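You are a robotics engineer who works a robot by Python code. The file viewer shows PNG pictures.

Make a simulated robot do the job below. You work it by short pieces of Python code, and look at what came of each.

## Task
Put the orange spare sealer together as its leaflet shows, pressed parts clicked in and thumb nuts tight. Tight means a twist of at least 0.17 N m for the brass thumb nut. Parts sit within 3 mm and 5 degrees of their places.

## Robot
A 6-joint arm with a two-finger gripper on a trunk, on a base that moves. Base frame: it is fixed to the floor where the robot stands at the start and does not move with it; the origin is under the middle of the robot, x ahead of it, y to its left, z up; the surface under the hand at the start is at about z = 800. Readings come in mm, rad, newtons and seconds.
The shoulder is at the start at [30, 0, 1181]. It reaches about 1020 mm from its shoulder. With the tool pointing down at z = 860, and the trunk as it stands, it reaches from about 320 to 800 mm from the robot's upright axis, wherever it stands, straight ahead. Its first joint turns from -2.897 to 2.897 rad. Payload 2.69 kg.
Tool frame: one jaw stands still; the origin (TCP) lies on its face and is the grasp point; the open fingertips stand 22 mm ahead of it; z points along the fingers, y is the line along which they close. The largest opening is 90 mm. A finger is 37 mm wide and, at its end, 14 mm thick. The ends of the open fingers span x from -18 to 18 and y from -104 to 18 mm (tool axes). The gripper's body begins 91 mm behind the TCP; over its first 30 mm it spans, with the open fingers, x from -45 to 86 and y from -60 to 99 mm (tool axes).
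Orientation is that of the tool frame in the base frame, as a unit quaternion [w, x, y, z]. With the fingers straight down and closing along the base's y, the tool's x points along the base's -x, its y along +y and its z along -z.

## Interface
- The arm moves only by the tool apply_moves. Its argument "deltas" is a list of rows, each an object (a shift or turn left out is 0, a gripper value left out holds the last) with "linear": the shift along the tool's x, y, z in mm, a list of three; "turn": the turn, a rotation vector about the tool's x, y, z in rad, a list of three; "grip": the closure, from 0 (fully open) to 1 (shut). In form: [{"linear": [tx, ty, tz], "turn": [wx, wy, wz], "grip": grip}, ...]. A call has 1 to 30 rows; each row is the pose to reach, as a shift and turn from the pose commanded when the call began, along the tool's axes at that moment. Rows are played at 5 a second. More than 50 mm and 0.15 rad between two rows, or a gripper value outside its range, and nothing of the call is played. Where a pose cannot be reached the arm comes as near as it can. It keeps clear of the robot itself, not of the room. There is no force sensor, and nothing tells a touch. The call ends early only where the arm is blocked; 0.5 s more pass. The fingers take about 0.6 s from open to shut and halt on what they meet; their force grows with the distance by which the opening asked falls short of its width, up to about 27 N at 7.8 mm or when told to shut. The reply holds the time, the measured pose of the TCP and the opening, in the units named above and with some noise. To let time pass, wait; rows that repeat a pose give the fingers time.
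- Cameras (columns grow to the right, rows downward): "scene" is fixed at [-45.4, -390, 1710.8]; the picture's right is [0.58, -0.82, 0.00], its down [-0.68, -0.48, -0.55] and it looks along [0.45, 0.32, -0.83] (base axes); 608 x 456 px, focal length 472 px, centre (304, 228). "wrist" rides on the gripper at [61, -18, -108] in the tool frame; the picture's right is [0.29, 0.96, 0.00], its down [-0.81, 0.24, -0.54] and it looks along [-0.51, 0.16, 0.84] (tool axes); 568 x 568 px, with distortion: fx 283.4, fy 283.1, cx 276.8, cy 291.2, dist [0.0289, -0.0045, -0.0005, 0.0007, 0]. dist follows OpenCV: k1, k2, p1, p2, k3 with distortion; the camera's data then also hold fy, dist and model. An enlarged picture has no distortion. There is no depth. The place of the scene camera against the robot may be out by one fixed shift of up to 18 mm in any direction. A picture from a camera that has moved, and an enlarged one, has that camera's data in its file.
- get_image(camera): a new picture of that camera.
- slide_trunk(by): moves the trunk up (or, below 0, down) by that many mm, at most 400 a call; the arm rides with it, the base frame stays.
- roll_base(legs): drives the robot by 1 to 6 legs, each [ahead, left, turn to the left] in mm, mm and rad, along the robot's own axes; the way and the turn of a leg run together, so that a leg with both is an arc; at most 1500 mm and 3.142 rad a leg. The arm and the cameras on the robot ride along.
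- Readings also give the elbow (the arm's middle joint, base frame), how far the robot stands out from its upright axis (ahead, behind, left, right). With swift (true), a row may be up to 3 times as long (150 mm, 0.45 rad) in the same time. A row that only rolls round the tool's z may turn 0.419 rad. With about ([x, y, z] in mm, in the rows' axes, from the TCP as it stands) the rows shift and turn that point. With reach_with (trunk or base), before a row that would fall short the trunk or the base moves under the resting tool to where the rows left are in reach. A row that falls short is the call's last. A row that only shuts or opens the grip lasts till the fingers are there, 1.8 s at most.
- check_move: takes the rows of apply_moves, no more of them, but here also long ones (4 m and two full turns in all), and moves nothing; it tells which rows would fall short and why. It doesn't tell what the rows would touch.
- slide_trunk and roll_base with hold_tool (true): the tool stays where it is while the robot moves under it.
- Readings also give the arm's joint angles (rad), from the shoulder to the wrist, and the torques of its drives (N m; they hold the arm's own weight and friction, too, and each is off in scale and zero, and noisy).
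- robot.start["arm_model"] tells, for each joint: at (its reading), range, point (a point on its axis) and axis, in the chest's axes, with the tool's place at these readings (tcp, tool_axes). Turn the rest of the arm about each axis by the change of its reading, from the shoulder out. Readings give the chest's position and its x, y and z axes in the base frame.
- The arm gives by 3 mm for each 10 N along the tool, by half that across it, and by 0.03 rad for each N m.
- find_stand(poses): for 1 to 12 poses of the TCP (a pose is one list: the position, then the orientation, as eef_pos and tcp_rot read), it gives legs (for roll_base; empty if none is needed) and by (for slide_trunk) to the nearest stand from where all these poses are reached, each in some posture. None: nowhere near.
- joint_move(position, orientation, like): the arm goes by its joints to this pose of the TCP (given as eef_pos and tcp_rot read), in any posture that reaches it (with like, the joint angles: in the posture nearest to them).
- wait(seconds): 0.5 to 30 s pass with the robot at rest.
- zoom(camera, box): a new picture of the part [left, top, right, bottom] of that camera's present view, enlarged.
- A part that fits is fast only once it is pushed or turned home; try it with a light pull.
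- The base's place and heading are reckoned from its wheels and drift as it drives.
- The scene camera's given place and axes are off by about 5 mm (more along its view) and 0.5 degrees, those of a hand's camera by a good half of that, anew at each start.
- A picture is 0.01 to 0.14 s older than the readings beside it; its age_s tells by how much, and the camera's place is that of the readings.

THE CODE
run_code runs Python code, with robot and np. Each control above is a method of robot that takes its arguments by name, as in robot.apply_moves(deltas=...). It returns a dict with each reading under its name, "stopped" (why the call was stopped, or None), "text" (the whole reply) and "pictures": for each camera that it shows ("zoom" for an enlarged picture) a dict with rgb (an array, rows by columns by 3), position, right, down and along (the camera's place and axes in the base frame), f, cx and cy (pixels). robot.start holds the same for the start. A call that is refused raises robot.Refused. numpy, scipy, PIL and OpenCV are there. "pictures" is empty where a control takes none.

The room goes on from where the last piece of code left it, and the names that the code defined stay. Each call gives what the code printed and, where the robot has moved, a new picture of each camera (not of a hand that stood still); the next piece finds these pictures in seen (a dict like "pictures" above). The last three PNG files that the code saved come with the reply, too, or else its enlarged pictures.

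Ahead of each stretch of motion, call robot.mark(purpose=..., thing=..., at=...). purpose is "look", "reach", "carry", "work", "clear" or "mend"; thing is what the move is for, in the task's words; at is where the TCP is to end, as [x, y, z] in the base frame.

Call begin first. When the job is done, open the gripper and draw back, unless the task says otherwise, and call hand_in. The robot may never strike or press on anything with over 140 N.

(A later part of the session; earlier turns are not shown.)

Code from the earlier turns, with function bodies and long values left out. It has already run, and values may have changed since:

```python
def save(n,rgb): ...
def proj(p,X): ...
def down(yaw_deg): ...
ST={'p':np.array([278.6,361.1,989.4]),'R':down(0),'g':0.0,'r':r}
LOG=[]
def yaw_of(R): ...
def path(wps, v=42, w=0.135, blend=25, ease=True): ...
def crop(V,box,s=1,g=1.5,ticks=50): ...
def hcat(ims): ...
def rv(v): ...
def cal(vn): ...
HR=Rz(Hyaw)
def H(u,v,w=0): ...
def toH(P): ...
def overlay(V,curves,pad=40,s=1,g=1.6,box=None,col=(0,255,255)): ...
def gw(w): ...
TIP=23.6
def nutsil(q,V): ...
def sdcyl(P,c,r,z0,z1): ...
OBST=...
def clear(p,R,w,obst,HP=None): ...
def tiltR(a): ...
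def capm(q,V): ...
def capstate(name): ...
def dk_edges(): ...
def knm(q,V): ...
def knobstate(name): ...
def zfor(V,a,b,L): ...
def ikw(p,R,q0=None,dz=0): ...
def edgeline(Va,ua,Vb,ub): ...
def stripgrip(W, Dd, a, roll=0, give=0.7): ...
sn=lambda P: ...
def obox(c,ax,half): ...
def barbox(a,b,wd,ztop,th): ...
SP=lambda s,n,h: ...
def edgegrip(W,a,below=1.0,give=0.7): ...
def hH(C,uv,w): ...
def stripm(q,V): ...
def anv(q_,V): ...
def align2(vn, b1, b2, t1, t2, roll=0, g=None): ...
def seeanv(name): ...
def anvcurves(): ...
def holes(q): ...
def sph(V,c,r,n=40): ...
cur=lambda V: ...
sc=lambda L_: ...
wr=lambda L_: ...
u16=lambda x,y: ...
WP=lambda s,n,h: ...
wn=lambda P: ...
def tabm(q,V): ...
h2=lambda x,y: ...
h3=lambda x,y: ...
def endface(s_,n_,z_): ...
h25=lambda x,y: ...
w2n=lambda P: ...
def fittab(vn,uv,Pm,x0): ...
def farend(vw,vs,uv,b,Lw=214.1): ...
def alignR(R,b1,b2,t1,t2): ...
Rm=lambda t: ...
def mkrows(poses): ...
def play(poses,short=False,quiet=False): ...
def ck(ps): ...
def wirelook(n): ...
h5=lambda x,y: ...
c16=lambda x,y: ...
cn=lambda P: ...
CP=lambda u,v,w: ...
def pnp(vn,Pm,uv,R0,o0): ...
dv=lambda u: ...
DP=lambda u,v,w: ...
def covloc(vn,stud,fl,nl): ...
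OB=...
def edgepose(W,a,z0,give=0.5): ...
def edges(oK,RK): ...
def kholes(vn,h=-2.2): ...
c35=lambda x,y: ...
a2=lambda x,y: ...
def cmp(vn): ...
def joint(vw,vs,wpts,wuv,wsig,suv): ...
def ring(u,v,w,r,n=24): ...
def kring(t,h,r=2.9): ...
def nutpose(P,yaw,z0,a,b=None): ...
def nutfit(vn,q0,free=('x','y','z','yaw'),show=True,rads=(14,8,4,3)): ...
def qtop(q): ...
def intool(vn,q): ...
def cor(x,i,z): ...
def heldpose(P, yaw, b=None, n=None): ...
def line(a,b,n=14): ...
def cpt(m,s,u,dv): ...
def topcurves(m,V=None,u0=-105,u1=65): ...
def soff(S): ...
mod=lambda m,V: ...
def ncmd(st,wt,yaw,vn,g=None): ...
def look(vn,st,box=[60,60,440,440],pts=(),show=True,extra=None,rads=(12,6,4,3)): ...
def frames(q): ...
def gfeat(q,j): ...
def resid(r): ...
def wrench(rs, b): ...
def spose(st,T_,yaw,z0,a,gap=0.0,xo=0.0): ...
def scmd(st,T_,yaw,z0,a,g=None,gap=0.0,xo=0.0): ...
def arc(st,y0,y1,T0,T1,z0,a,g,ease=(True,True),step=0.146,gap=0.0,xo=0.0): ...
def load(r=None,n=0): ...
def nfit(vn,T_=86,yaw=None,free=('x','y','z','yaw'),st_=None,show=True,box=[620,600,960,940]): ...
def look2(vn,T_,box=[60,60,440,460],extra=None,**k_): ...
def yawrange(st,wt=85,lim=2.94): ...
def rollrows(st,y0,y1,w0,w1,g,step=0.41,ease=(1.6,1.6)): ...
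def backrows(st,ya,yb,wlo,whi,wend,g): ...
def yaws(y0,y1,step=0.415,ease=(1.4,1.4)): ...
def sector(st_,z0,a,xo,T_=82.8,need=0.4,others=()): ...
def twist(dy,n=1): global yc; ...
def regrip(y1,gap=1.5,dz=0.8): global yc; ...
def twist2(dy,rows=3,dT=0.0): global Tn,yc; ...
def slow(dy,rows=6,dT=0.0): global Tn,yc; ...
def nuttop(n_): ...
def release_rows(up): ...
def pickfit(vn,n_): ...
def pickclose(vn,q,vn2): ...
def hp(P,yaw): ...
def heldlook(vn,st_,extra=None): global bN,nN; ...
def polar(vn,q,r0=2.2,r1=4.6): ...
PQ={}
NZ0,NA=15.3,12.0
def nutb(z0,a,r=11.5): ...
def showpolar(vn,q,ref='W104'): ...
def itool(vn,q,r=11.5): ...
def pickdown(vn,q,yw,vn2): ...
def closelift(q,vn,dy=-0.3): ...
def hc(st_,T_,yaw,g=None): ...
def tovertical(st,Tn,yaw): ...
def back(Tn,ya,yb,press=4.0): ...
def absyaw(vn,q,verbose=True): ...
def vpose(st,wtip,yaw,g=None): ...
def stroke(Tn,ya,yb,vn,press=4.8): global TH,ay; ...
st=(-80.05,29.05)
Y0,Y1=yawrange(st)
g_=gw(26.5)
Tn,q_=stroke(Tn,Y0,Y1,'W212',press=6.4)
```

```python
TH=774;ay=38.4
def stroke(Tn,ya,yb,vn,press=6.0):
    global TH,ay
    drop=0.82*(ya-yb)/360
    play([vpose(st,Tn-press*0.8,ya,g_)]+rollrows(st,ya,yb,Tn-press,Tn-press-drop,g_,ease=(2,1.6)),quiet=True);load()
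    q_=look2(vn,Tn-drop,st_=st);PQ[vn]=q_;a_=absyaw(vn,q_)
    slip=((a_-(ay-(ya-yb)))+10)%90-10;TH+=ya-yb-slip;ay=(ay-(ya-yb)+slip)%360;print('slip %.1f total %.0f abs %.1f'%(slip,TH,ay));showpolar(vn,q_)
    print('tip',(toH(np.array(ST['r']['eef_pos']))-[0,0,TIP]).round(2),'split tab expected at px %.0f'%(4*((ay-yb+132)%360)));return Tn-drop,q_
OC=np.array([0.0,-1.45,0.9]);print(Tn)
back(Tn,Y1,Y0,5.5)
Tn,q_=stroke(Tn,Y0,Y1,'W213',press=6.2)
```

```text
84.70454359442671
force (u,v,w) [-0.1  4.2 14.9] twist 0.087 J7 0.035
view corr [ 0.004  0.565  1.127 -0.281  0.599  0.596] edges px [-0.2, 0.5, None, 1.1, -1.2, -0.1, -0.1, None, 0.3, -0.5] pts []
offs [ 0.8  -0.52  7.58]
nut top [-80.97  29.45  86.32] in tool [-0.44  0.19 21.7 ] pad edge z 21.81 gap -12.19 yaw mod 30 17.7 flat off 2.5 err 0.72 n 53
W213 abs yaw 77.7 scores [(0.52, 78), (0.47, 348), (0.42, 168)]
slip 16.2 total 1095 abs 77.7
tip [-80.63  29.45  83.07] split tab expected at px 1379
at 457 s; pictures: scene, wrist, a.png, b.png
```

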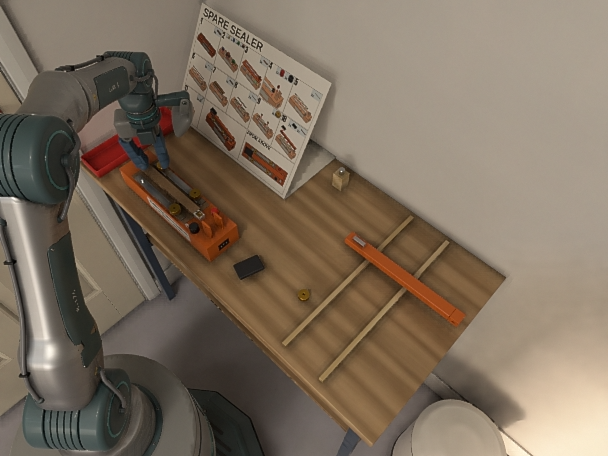

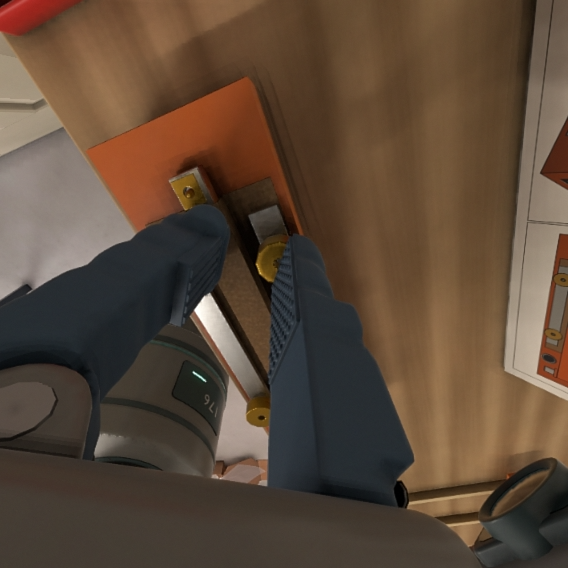

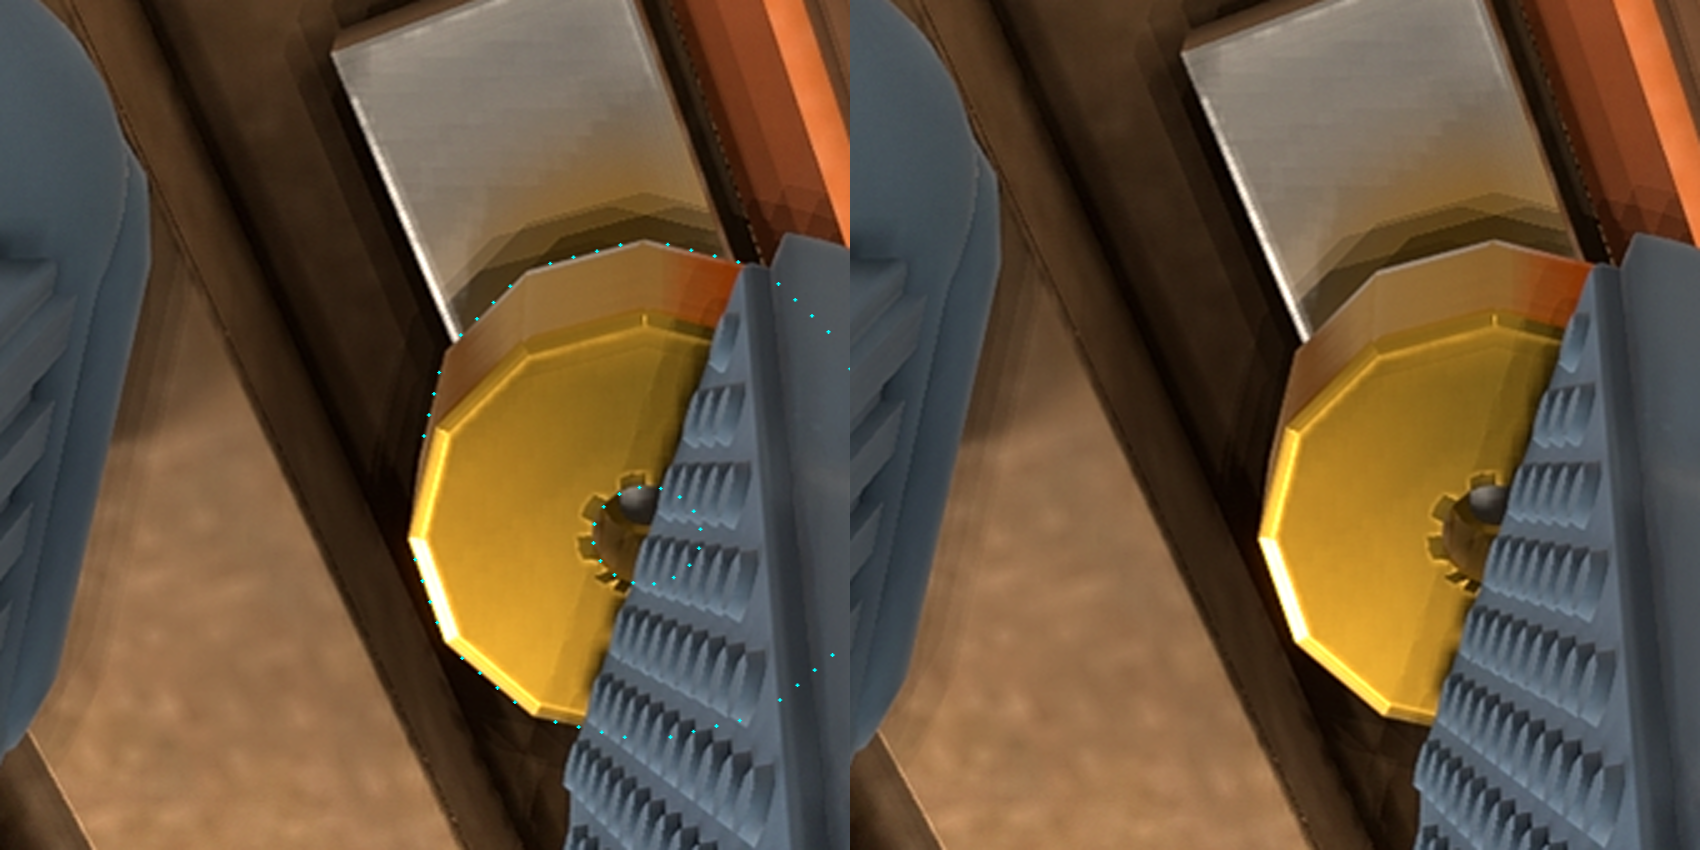

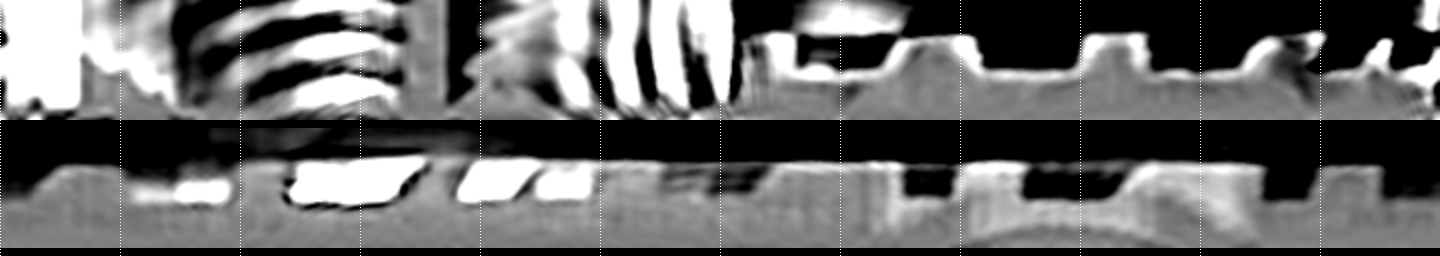

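```python
OC=np.array([0.25,-1.15,1.0]);print(Tn)
back(Tn,Y1,Y0,5.5)
Tn,q_=stroke(Tn,Y0,Y1,'W214',press=6.0)
```

```text
83.93716212081483
force (u,v,w) [-2.2  2.8 14.1] twist 0.109 J7 0.055
view corr [ 0.032 -0.035  0.426 -0.621  0.852 -0.045] edges px [0.1, 0.4, None, 0.3, -0.5, 1.9, -0.0, None, 0.3, -1.1] pts []
offs [0.45 0.03 6.83]
nut top [-80.66  29.09  84.45] in tool [-0.6   0.75 22.15] pad edge z 22.22 gap -12.75 yaw mod 30 1.2 flat off -14.1 err 0.78 n 49
W214 abs yaw 121.2 scores [(0.49, 121), (0.44, 31), (0.39, 211)]
slip 20.5 total 1411 abs 121.2
tip [-81.72  28.6   82.97] split tab expected at px 113
at 465 s; pictures: scene, wrist, a.png, b.png
```

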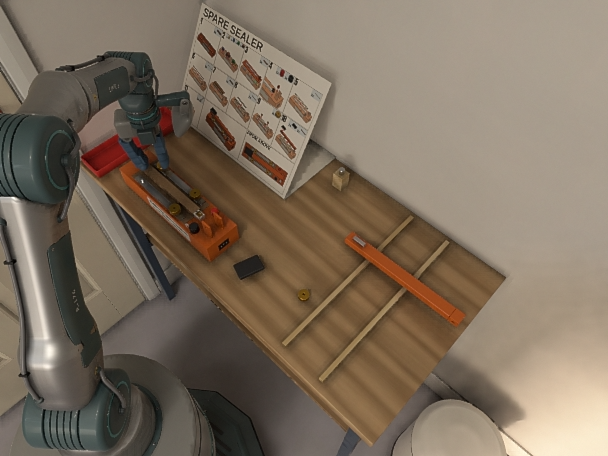

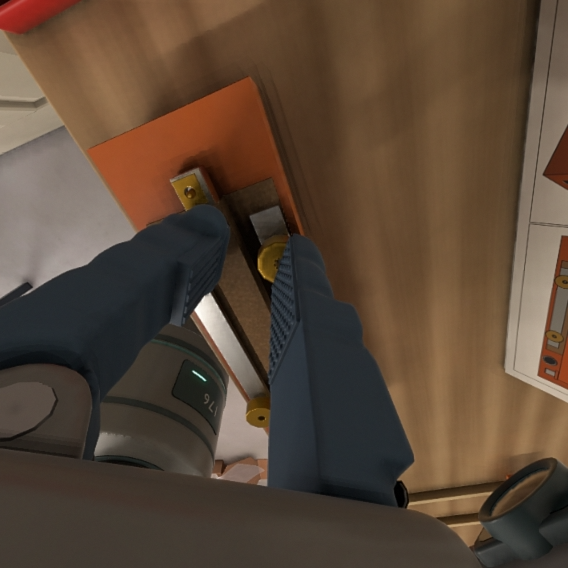

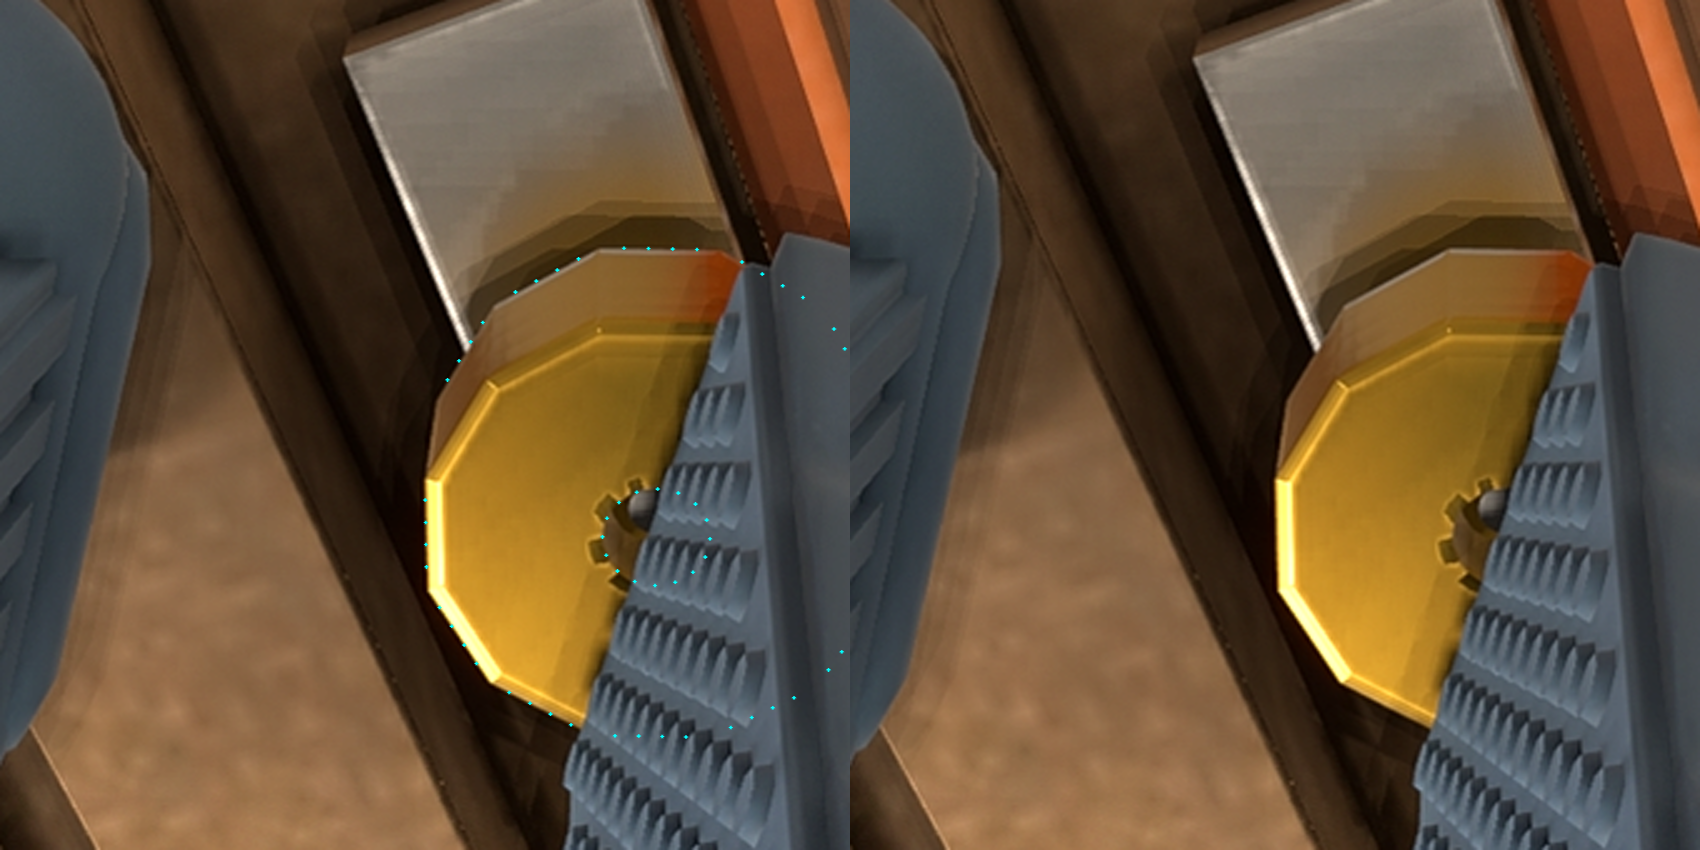

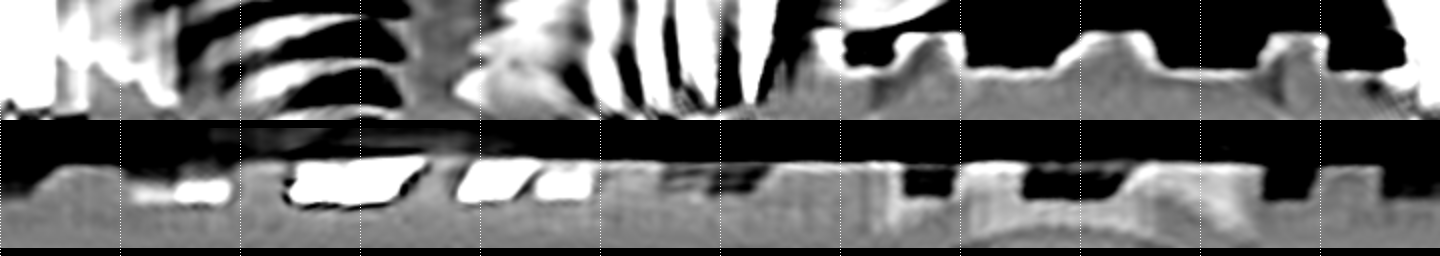

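```python
OC=np.array([-1.3,-1.2,0.8]);Tn=83.3;FZ=17.8;FA=20.;FX=-1.0;yc=143.7
for y_ in (143.7,130,115,100,85,70): 
    p_,R_,_=scmd(st,Tn-0.2,y_,FZ,FA,xo=FX);print(y_,clear(toH(p_+OC),HR.T@R_,26.5,OBST))
ya=yc-44
ps1=[vpose(st,Tn+0.8,Y1,g_)]+[vpose(st,Tn+3.4+2.5*(y_-Y1)/(ya-Y1),y_,g_) for y_ in yaws(Y1,ya,ease=(1.4,0.8))]
sv=dict(ST);ST['p'],ST['R']=ps1[-1][:2]
ps2=path([scmd(st,Tn+13,yc-24,FZ,10,g_,gap=-2,xo=FX),scmd(st,Tn+7,yc-6,FZ,18,g_,gap=1.6,xo=FX),scmd(st,Tn+0.4,yc,FZ,FA,g_,gap=0.9,xo=FX)],v=12,w=0.135,blend=3,ease=False)
ST.update(sv)
e_=ps2[-1];ps2=ps2[:-1]+[(0.25*ps2[-2][0]+0.75*e_[0],e_[1],g_),e_]
ps=ps1+ps2
ob=dict(OBST);ob['nut']=lambda P:sdcyl(P,st,11.8,73,83.3)
for p_,R_,_ in ps[-11:]: print(toH(p_).round(1),'%.0f'%yaw_of(R_),clear(toH(p_+OC),HR.T@R_,26.5,ob))
ck(ps)
```

```text
143.7 (0.049782799441771886, 'hat')
130 (0.049782799441771886, 'hat')
115 (0.049782799441771886, 'hat')
100 (0.16254007637799486, 'hat')
85 (1.5546714300747055, 'hat')
70 (0.8022271147582387, 'hat')
[-81.3  30.5 111.6] 62 (5.495959595959654, 'nut')
[-81.4  30.6 111.8] 85 (5.7484848484848285, 'nut')
[-81.5  30.6 112. ] 100 (5.90000000000007, 'nut')
[-80.   29.  112.2] 106 (6.0651629101609, 'nut')
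[-78.5  27.5 112.4] 112 (6.385046808713561, 'nut')
[-77.2  26.5 112.1] 118 (6.299713322814561, 'nut')
[-76.2  26.1 111. ] 124 (5.398228120842624, 'nut')
[-75.4  26.3 109.1] 131 (4.055027347061722, 'nut')
[-74.8  26.8 106.8] 137 (3.327859334040425, 'nut')
[-75.3  27.7 101.6] 144 (1.9572434300694574, 'nut')
[-75.4  28.1  99.9] 144 (0.8357238004915208, 'nut')
20 every row is in reach
at 465 s; pictures: scene, wrist
```

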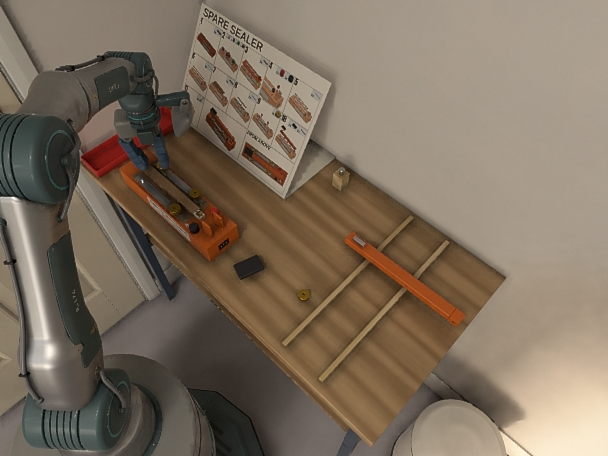

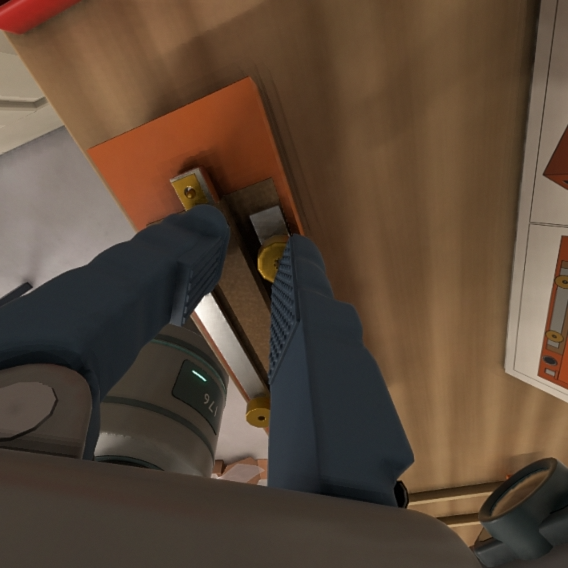

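```python
FZ=18.2
sv=dict(ST);ST['p'],ST['R']=ps1[-1][:2]
ps2=path([scmd(st,Tn+13,yc-24,FZ,10,g_,gap=-2,xo=FX),scmd(st,Tn+7,yc-6,FZ,18,g_,gap=1.6,xo=FX),scmd(st,Tn+0.3,yc,FZ,FA,g_,gap=0.8,xo=FX)],v=12,w=0.135,blend=3,ease=False)
ST.update(sv)
e_=ps2[-1];ps2=ps2[:-1]+[(0.25*ps2[-2][0]+0.75*e_[0],e_[1],g_),e_]
robot.mark(purpose='reach',thing='brass thumb nut',at=(e_[0]+OC).tolist())
play(ps1+ps2);load()
q_=look2('W215',Tn,st_=st);PQ['W215']=q_;absyaw('W215',q_)
```

```text
t 469.1 pos [353.4 300.3 899.7] err [-0.659 -0.831  0.495] rot err mrad [3. 2. 7.] yaw 144.20 open 26.4 stop None
   q [-0.62, 0.623, 0.0, 1.382, -0.106, 1.466, -1.866] tau [0.88, -31.39, -1.6, -11.84, -0.18, 0.26, 0.09] chest [-137.8, 1.0, 939.7]
force (u,v,w) [-0.  -0.2  0.1] twist 0.016 J7 0.008
view corr [-1.162  0.098  0.631  1.5    2.355  0.175] edges px [0.5, 0.6, -0.1, None, 0.8, -0.2, 0.9, None, -0.0, -1.5] pts []
offs [-1.82 -0.64  0.49]
nut top [-80.09  29.4   83.7 ] in tool [  0.17 -11.49  13.89] pad edge z 17.97 gap 0.21 yaw mod 30 1.3 flat off 7.1 err 0.41 n 64
W215 abs yaw 1.3 scores [(0.19, 1), (0.17, 271), (0.05, 91)]
at 469 s; pictures: scene, wrist, a.png
```

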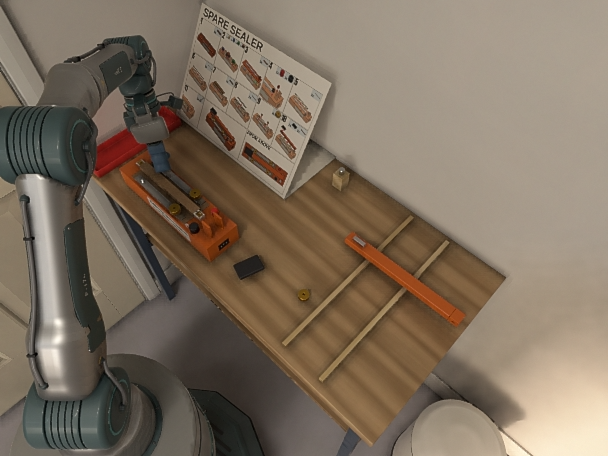

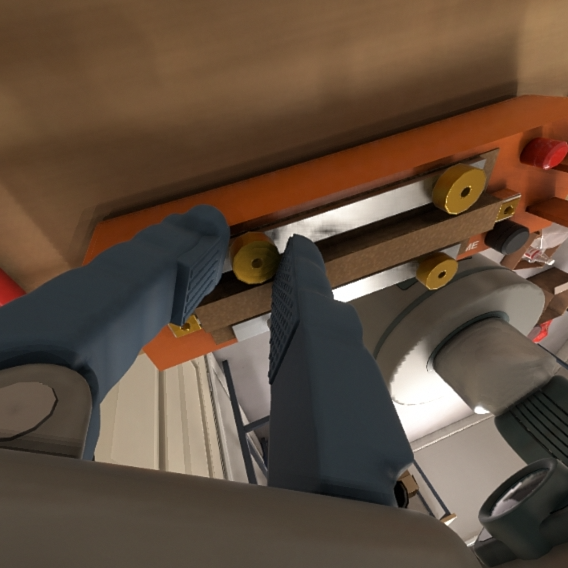

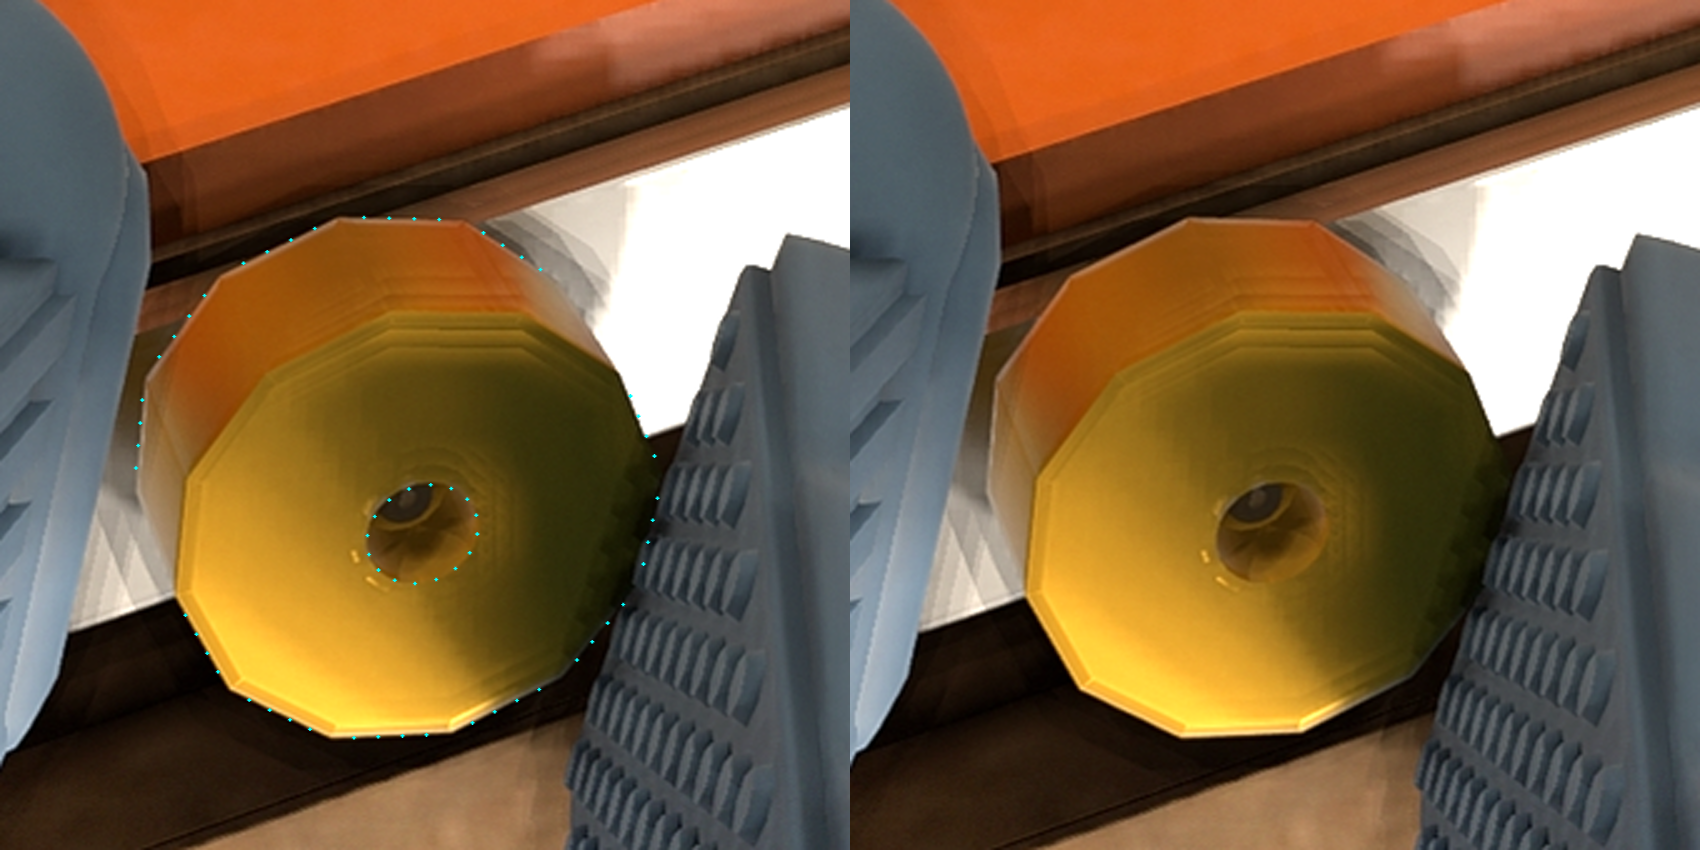

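```python
OC=np.array([-1.75,-0.8,0.45]);gF=gw(12.5)
robot.mark(purpose='work',thing='brass thumb nut',at=(scmd(st,83.1,82,FZ,FA,xo=FX)[0]+OC).tolist())
a_=scmd(st,Tn+0.2,yc,FZ,FA,g_,gap=0.1,xo=FX);print((ST['R'].T@(a_[0]-ST['p'])).round(2))
play([a_,(a_[0],a_[1],gF)],short=True)
assert 20.0<ST['r']['opening']<21.7
slow(42,rows=8,dT=-2.4)
q_=look2('W216',83.1,st_=st)
```

```text
[ 0.6  -0.56 -0.22]
t 469.8 pos [353.1 300.8 900.5] err [-1.798 -0.461  1.284] rot err mrad [1. 2. 6.] yaw 144.08 open 20.4 stop None
yaw 101.7 open 20.0 lag 12 mrad force (u,v,w) [-2.4  1.2  6.5] twist 0.190 J7 0.179
view corr [ 0.063 -0.076 -0.144  1.818  4.074  0.582] edges px [0.8, 0.2, -0.6, None, 0.8, 0.4, -0.4, None, -0.4, -1.8] pts []
offs [-1.42 -0.19  3.44]
nut top [-79.75  29.2   83.41] in tool [  0.02 -10.64  14.83] pad edge z 18.97 gap -0.62 yaw mod 30 19.6 flat off 7.2 err 0.93 n 61
at 472 s; pictures: scene, wrist, a.png
```

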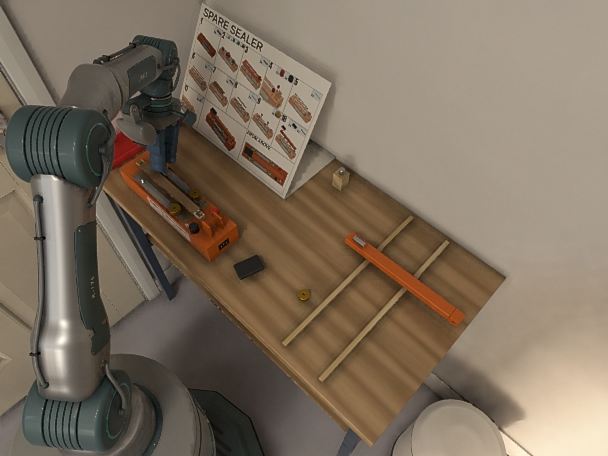

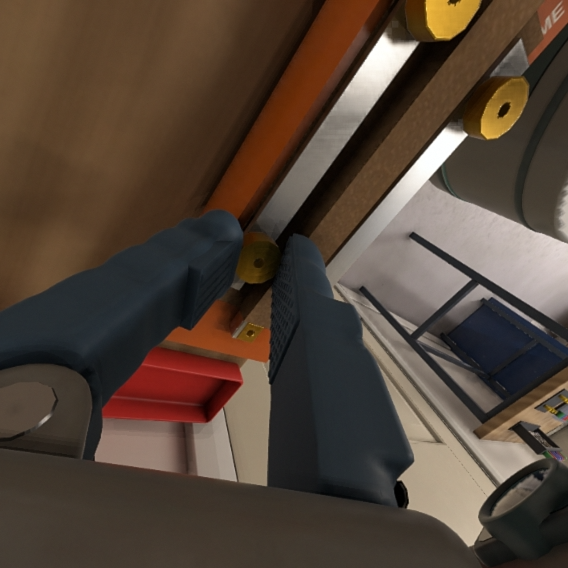

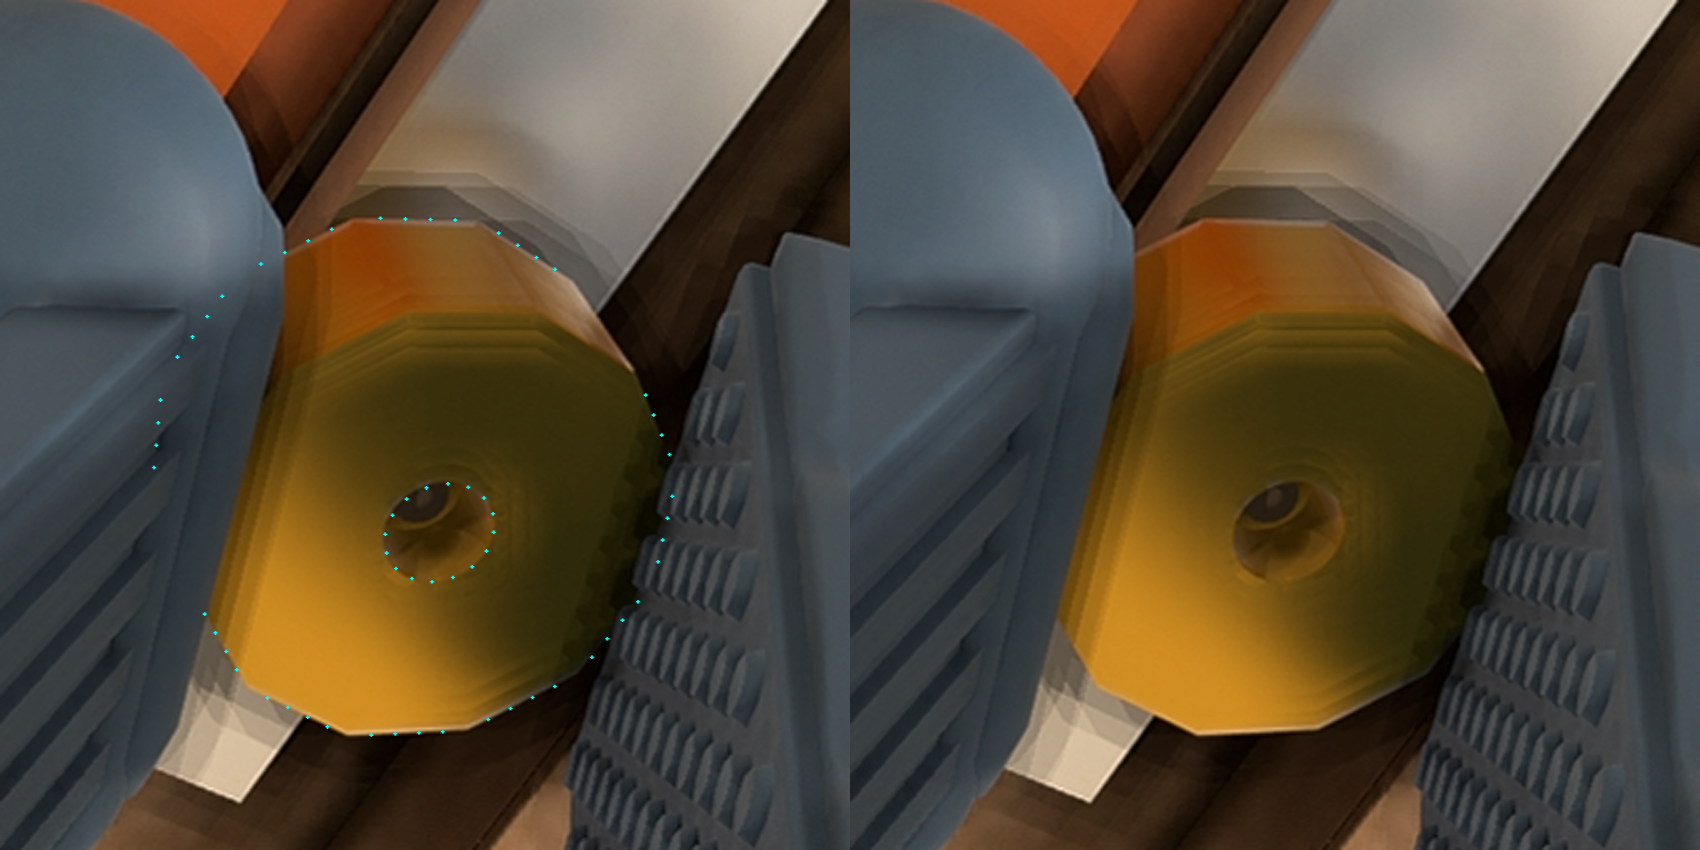

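```python
slow(10,rows=4,dT=-1.0)
q_=look2('W217',83.1,st_=st)
```

```text
yaw 91.7 open 20.0 lag 16 mrad force (u,v,w) [-1.3  1.6  9.2] twist 0.284 J7 0.259
view corr [-0.992  0.743 -0.68   1.113  5.333  0.623] edges px [1.0, 0.8, None, None, 0.4, 1.0, -0.6, None, -0.2, -2.1] pts []
offs [-1.45  0.04  3.92]
nut top [-80.05  28.9   82.8 ] in tool [ -0.02 -10.63  14.91] pad edge z 19.07 gap -0.63 yaw mod 30 9.9 flat off 7.2 err 0.68 n 55
at 473 s; pictures: scene, wrist, a.png
```

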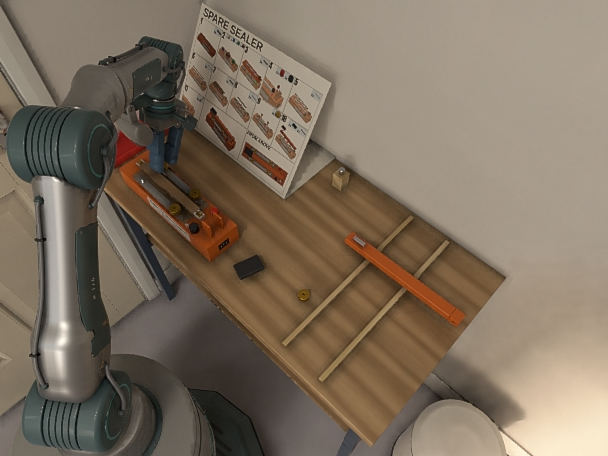

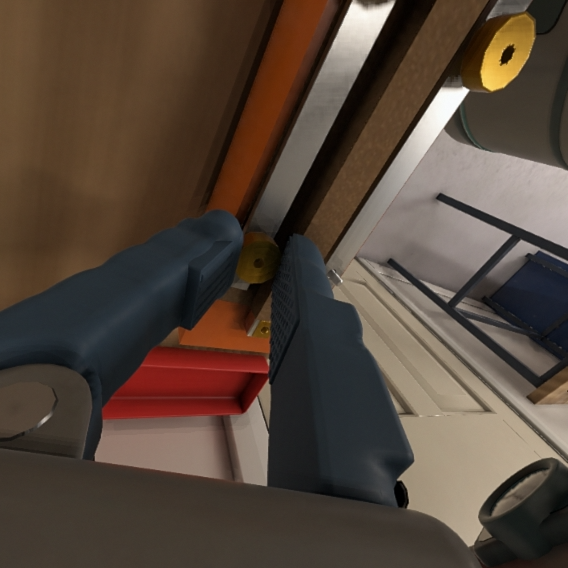

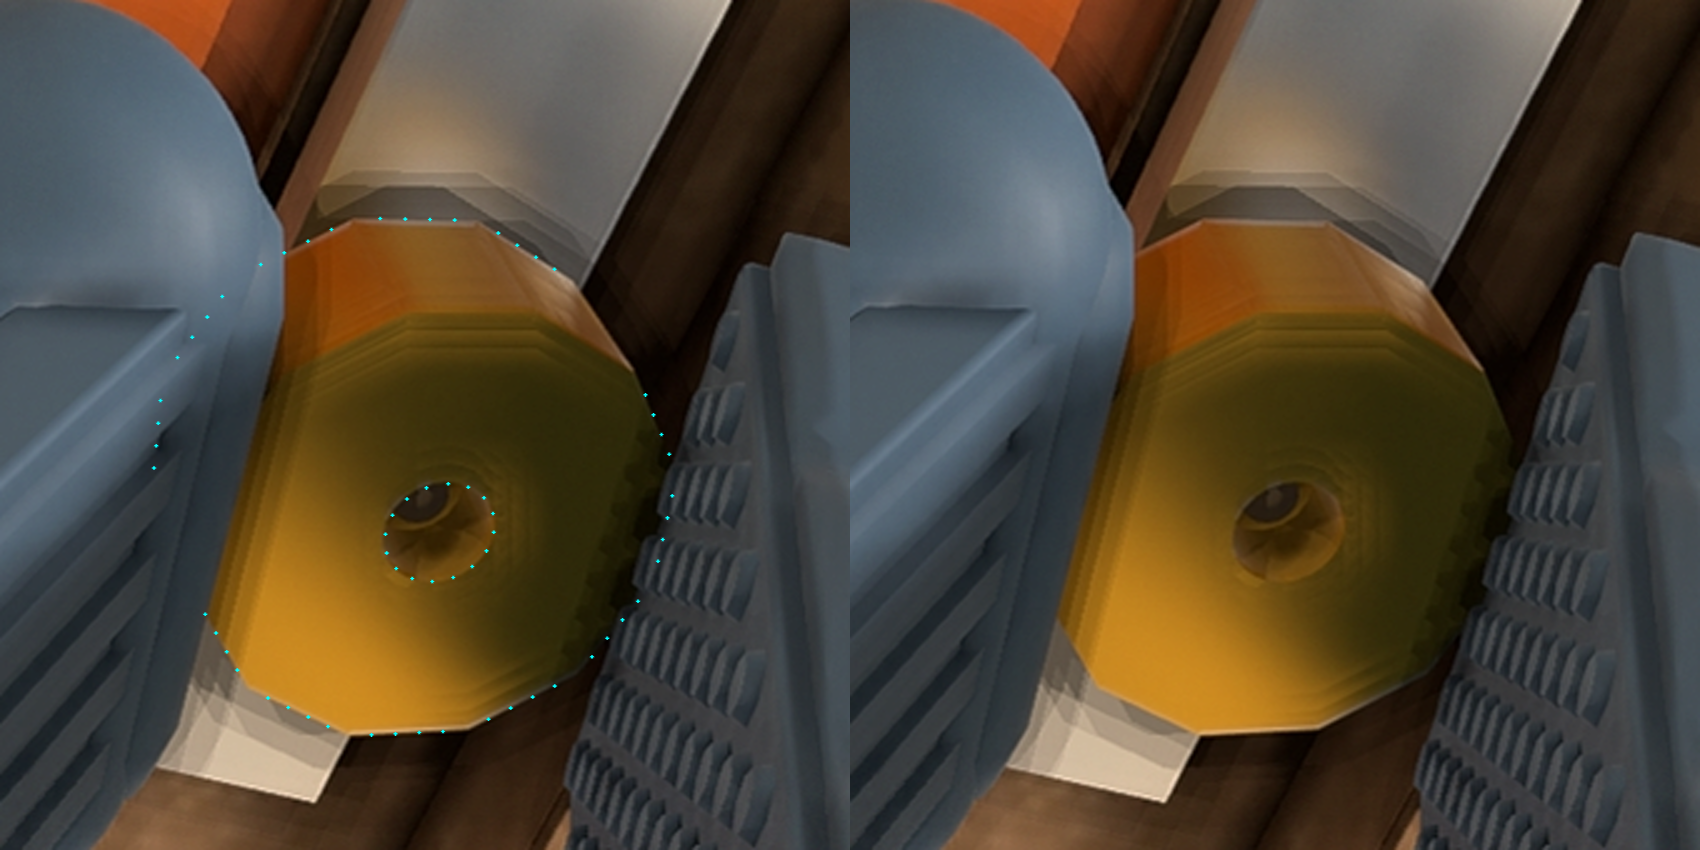

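```python
OBST['nFL']=lambda P:sdcyl(P,(-80,29),12.4,68.8,83.2)
print(OB.keys())
o_={k_:f for k_,f in OB.items() if k_!='table'}
for y_ in range(-130,200,10):
    pg,Rg=nutpose(nuttop('C'),y_,NZ0,NA)
    print(y_,'%.1f %s'%clear(pg+Rg[:,1]*1.0,Rg,28,o_),end=' | ')
```

```text
dict_keys(['table', 'railR', 'railL', 'pad'])
-130 8.0 railL | -120 10.6 railL | -110 14.0 railL | -100 18.0 railL | -90 13.5 railL | -80 9.4 railL | -70 4.7 railL | -60 -0.0 railL | -50 -3.1 railL | -40 -3.9 railL | -30 -4.4 railL | -20 -4.4 railL | -10 -4.4 railL | 0 -4.4 railL | 10 -4.3 railL | 20 -4.4 railL | 30 -4.4 railL | 40 -2.3 railL | 50 1.1 railL | 60 6.1 railL | 70 10.4 railL | 80 14.6 railL | 90 17.0 railL | 100 13.1 railL | 110 9.9 railL | 120 7.6 railL | 130 6.2 railL | 140 5.8 railL | 150 6.2 railL | 160 7.6 railL | 170 10.0 railL | 180 9.3 railL | 190 7.2 railL |
at 473 s; pictures: none, as the robot has not moved
```

```python
rows,p0,R0=release_rows(3.4)
pg,Rg=nutpose(nuttop('C'),88,NZ0,NA)
pa=pg+Rg[:,1]*2.5-Rg[:,2]*15
sv=dict(ST);ST['p']=p0;ST['g']=gw(28)
ps1=path([(p0+R0[:,1]*1.2-R0[:,2]*3,R0,gw(28)),(p0+R0[:,1]*1.2-R0[:,2]*14,R0,gw(28))],v=10,blend=2,ease=False)
ST['p']=ps1[-1][0]
ps2=path([(H(-55,36,130),down(91)@tiltR(19),gw(30)),(H(160,48,136),down(89)@tiltR(15),None),(H(310,46,105),down(88)@tiltR(12.5),None),(pa-Rg[:,2]*22,Rg,None),(pa,Rg,None)],v=46,blend=25)
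ST.update(sv)
ps=ps1+ps2
for p_,R_,_ in ps: print(toH(p_).round(1),'%.0f'%yaw_of(R_),clear(toH(p_+OC),HR.T@R_,28,OBST),clear(p_,R_,30,OB))
assert ck(rows+ps)
robot.mark(purpose='clear',thing='brass thumb nut',at=ps1[-1][0].tolist())
play(rows,quiet=True);print(ST['r']['opening'])
st=(-80.05,-28.95)
robot.mark(purpose='reach',thing='brass thumb nut',at=pg.tolist())
play(ps)
q=pickfit('W218','C');PQ['W218']=q;absyaw('W218',q);showpolar('W218',q)
C=cal('W218');c_=proj(C,qtop(q)[None])[0];b_=[int(c_[0]-200),int(c_[1]-200),int(c_[0]+200),int(c_[1]+200)]
save('a.png',hcat([overlay(C,nutsil(q,C),s=2,g=1.5,box=b_),crop(C,b_,2,1.5)]))
```

```text
[-79.4  26.8 106.8] 92 (1.9053514071330113, 'nFL') (74.19546901388367, 'table')
[-79.8  29.2 113.5] 92 (8.591780710749603, 'nFL') (80.88189831750026, 'table')
[-69.   32.2 120.7] 91 (15.718172923149567, 'nFL') (88.33303549786012, 'table')
[-34.3  37.2 130.6] 91 (30.82346130473635, 'nFL') (98.7806680394715, 'table')
[  8.5  39.5 131.8] 90 (26.558073030468492, 'nFR') (100.46301460487405, 'table')
[ 51.3  41.9 133. ] 90 (27.643945775600187, 'nFR') (102.15052960348908, 'table')
[ 94.1  44.3 134.2] 90 (16.86933745041233, 'earF') (103.84309399703875, 'table')
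[136.9  46.7 135.3] 89 (14.829206530257704, 'earF') (105.53295277258871, 'table')
[179.3  47.7 131.9] 89 (20.98201777578071, 'earF') (93.47992553581342, 'pad')
[221.3  47.2 123.3] 89 (59.21251396158891, 'earF') (82.46216159082337, 'pad')
[263.3  46.6 114.7] 88 (100.7734719276673, 'earF') (73.82257689550904, 'pad')
[304.6  45.6 104.5] 88 (141.69922581085874, 'earF') (69.07197103915634, 'pad')
[340.9  41.6  83.3] 88 (177.41353158301288, 'earF') (55.5120593177229, 'table')
[364.8  36.3  58. ] 88 (199.80230760197315, 'earF') (29.287938155222758, 'railL')
[365.2  33.6  45. ] 88 (200.71812040223728, 'earF') (17.4173841708606, 'table')
17 every row is in reach
27.9
t 477.6 pos [ 300.7 -137.3  843.1] err [ 1.371 -1.014 -0.958] rot err mrad [-0.  0.  4.] yaw 88.20 open 29.8 stop None
   q [0.295, 0.36, 0.0, 1.972, -0.061, 1.011, -1.796] tau [0.37, -22.24, -1.53, -10.17, -0.09, 0.09, 0.1] chest [-139.2, -0.4, 940.4]
{'x': 307.87, 'y': -136.48, 'z': 804.69, 'yaw': 14.94} n 64 med px 0.19
top centre in tool [ -0.24 -12.65  26.9 ] pad edge z 29.40 gap 0.92 axis [-0.001  0.208 -0.978] flat off -13.2
offs [ 1.75 -0.24 -0.42] [ 1. -0.  3.]
W218 abs yaw 14.9 scores [(0.32, 15), (0.31, 285), (0.21, 105)]
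at 478 s; pictures: scene, wrist, b.png, a.png
```

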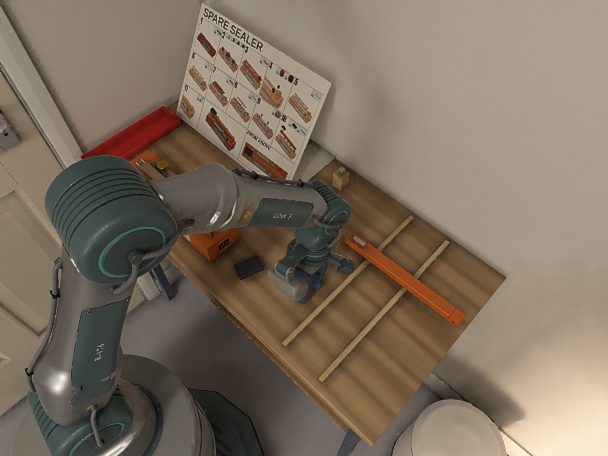

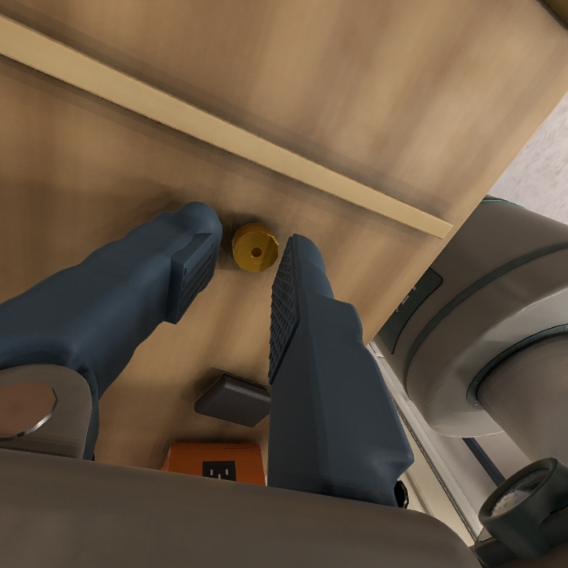

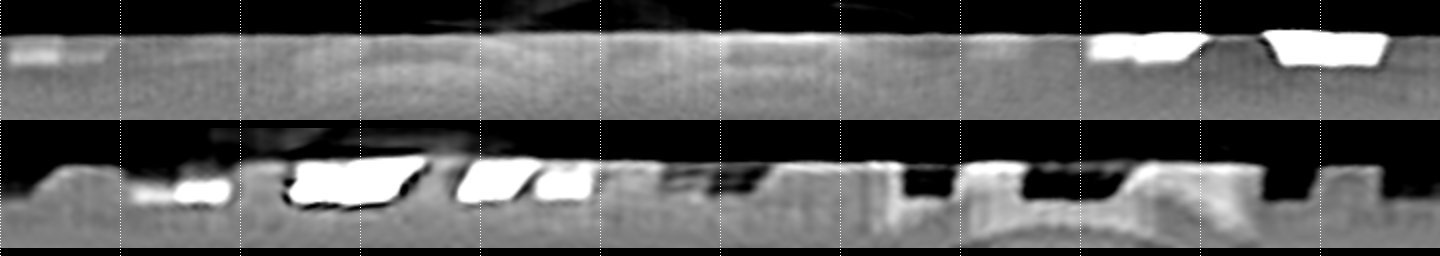

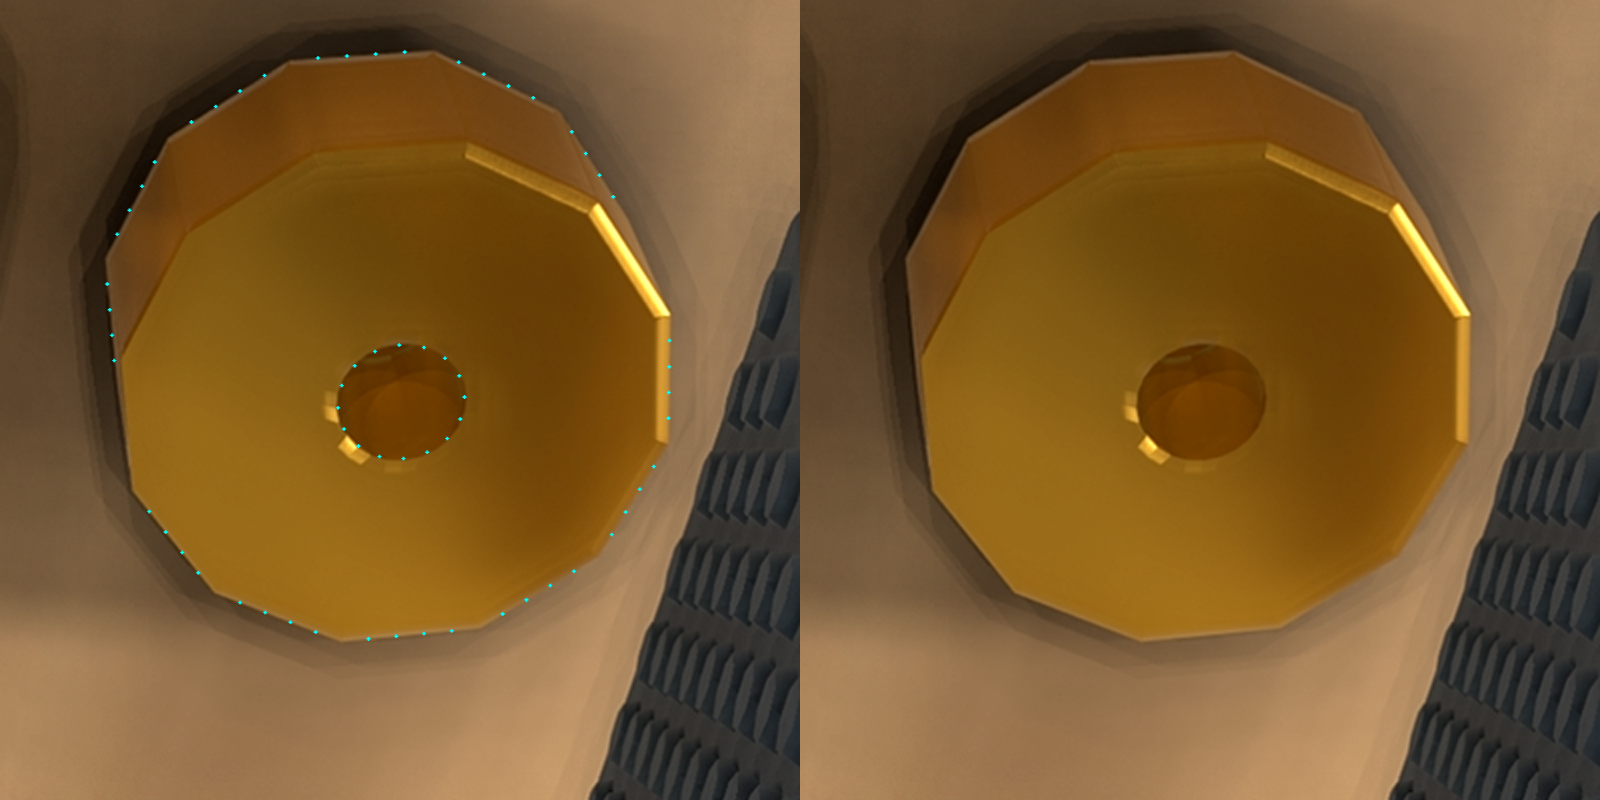

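```python
q,(b_,n_)=pickdown('W218',q,82.4,'W219');PQ['W219']=q;load()
C=cal('W219');c_=proj(C,qtop(q)[None])[0];bx=[int(c_[0]-300),int(c_[1]-250),int(c_[0]+300),int(c_[1]+250)]
save('a.png',overlay(C,nutsil(q,C),s=2,g=1.5,box=bx))
```

```text
t 478.8 pos [ 298.1 -136.6  829.9] err [ 0.323 -1.473 -0.198] rot err mrad [6. 2. 7.] yaw 82.69 open 28.0 stop None
   q [0.304, 0.38, 0.0, 1.984, -0.04, 0.984, -1.721] tau [0.77, -22.84, -1.54, -10.43, 0.02, 0.11, 0.12] chest [-139.3, -0.5, 940.4]
{'x': 306.61, 'y': -137.35, 'z': 804.27, 'yaw': 15.13} n 64 med px 0.14
top centre [  0.19 -11.77  13.62] pad edge z 16.03 gap 0.53 lean to nut 12.1 / -0.3 flat off -7.6
force (u,v,w) [-0.  -0.3 -0.5] twist 0.046 J7 0.038
at 479 s; pictures: scene, wrist, a.png
```

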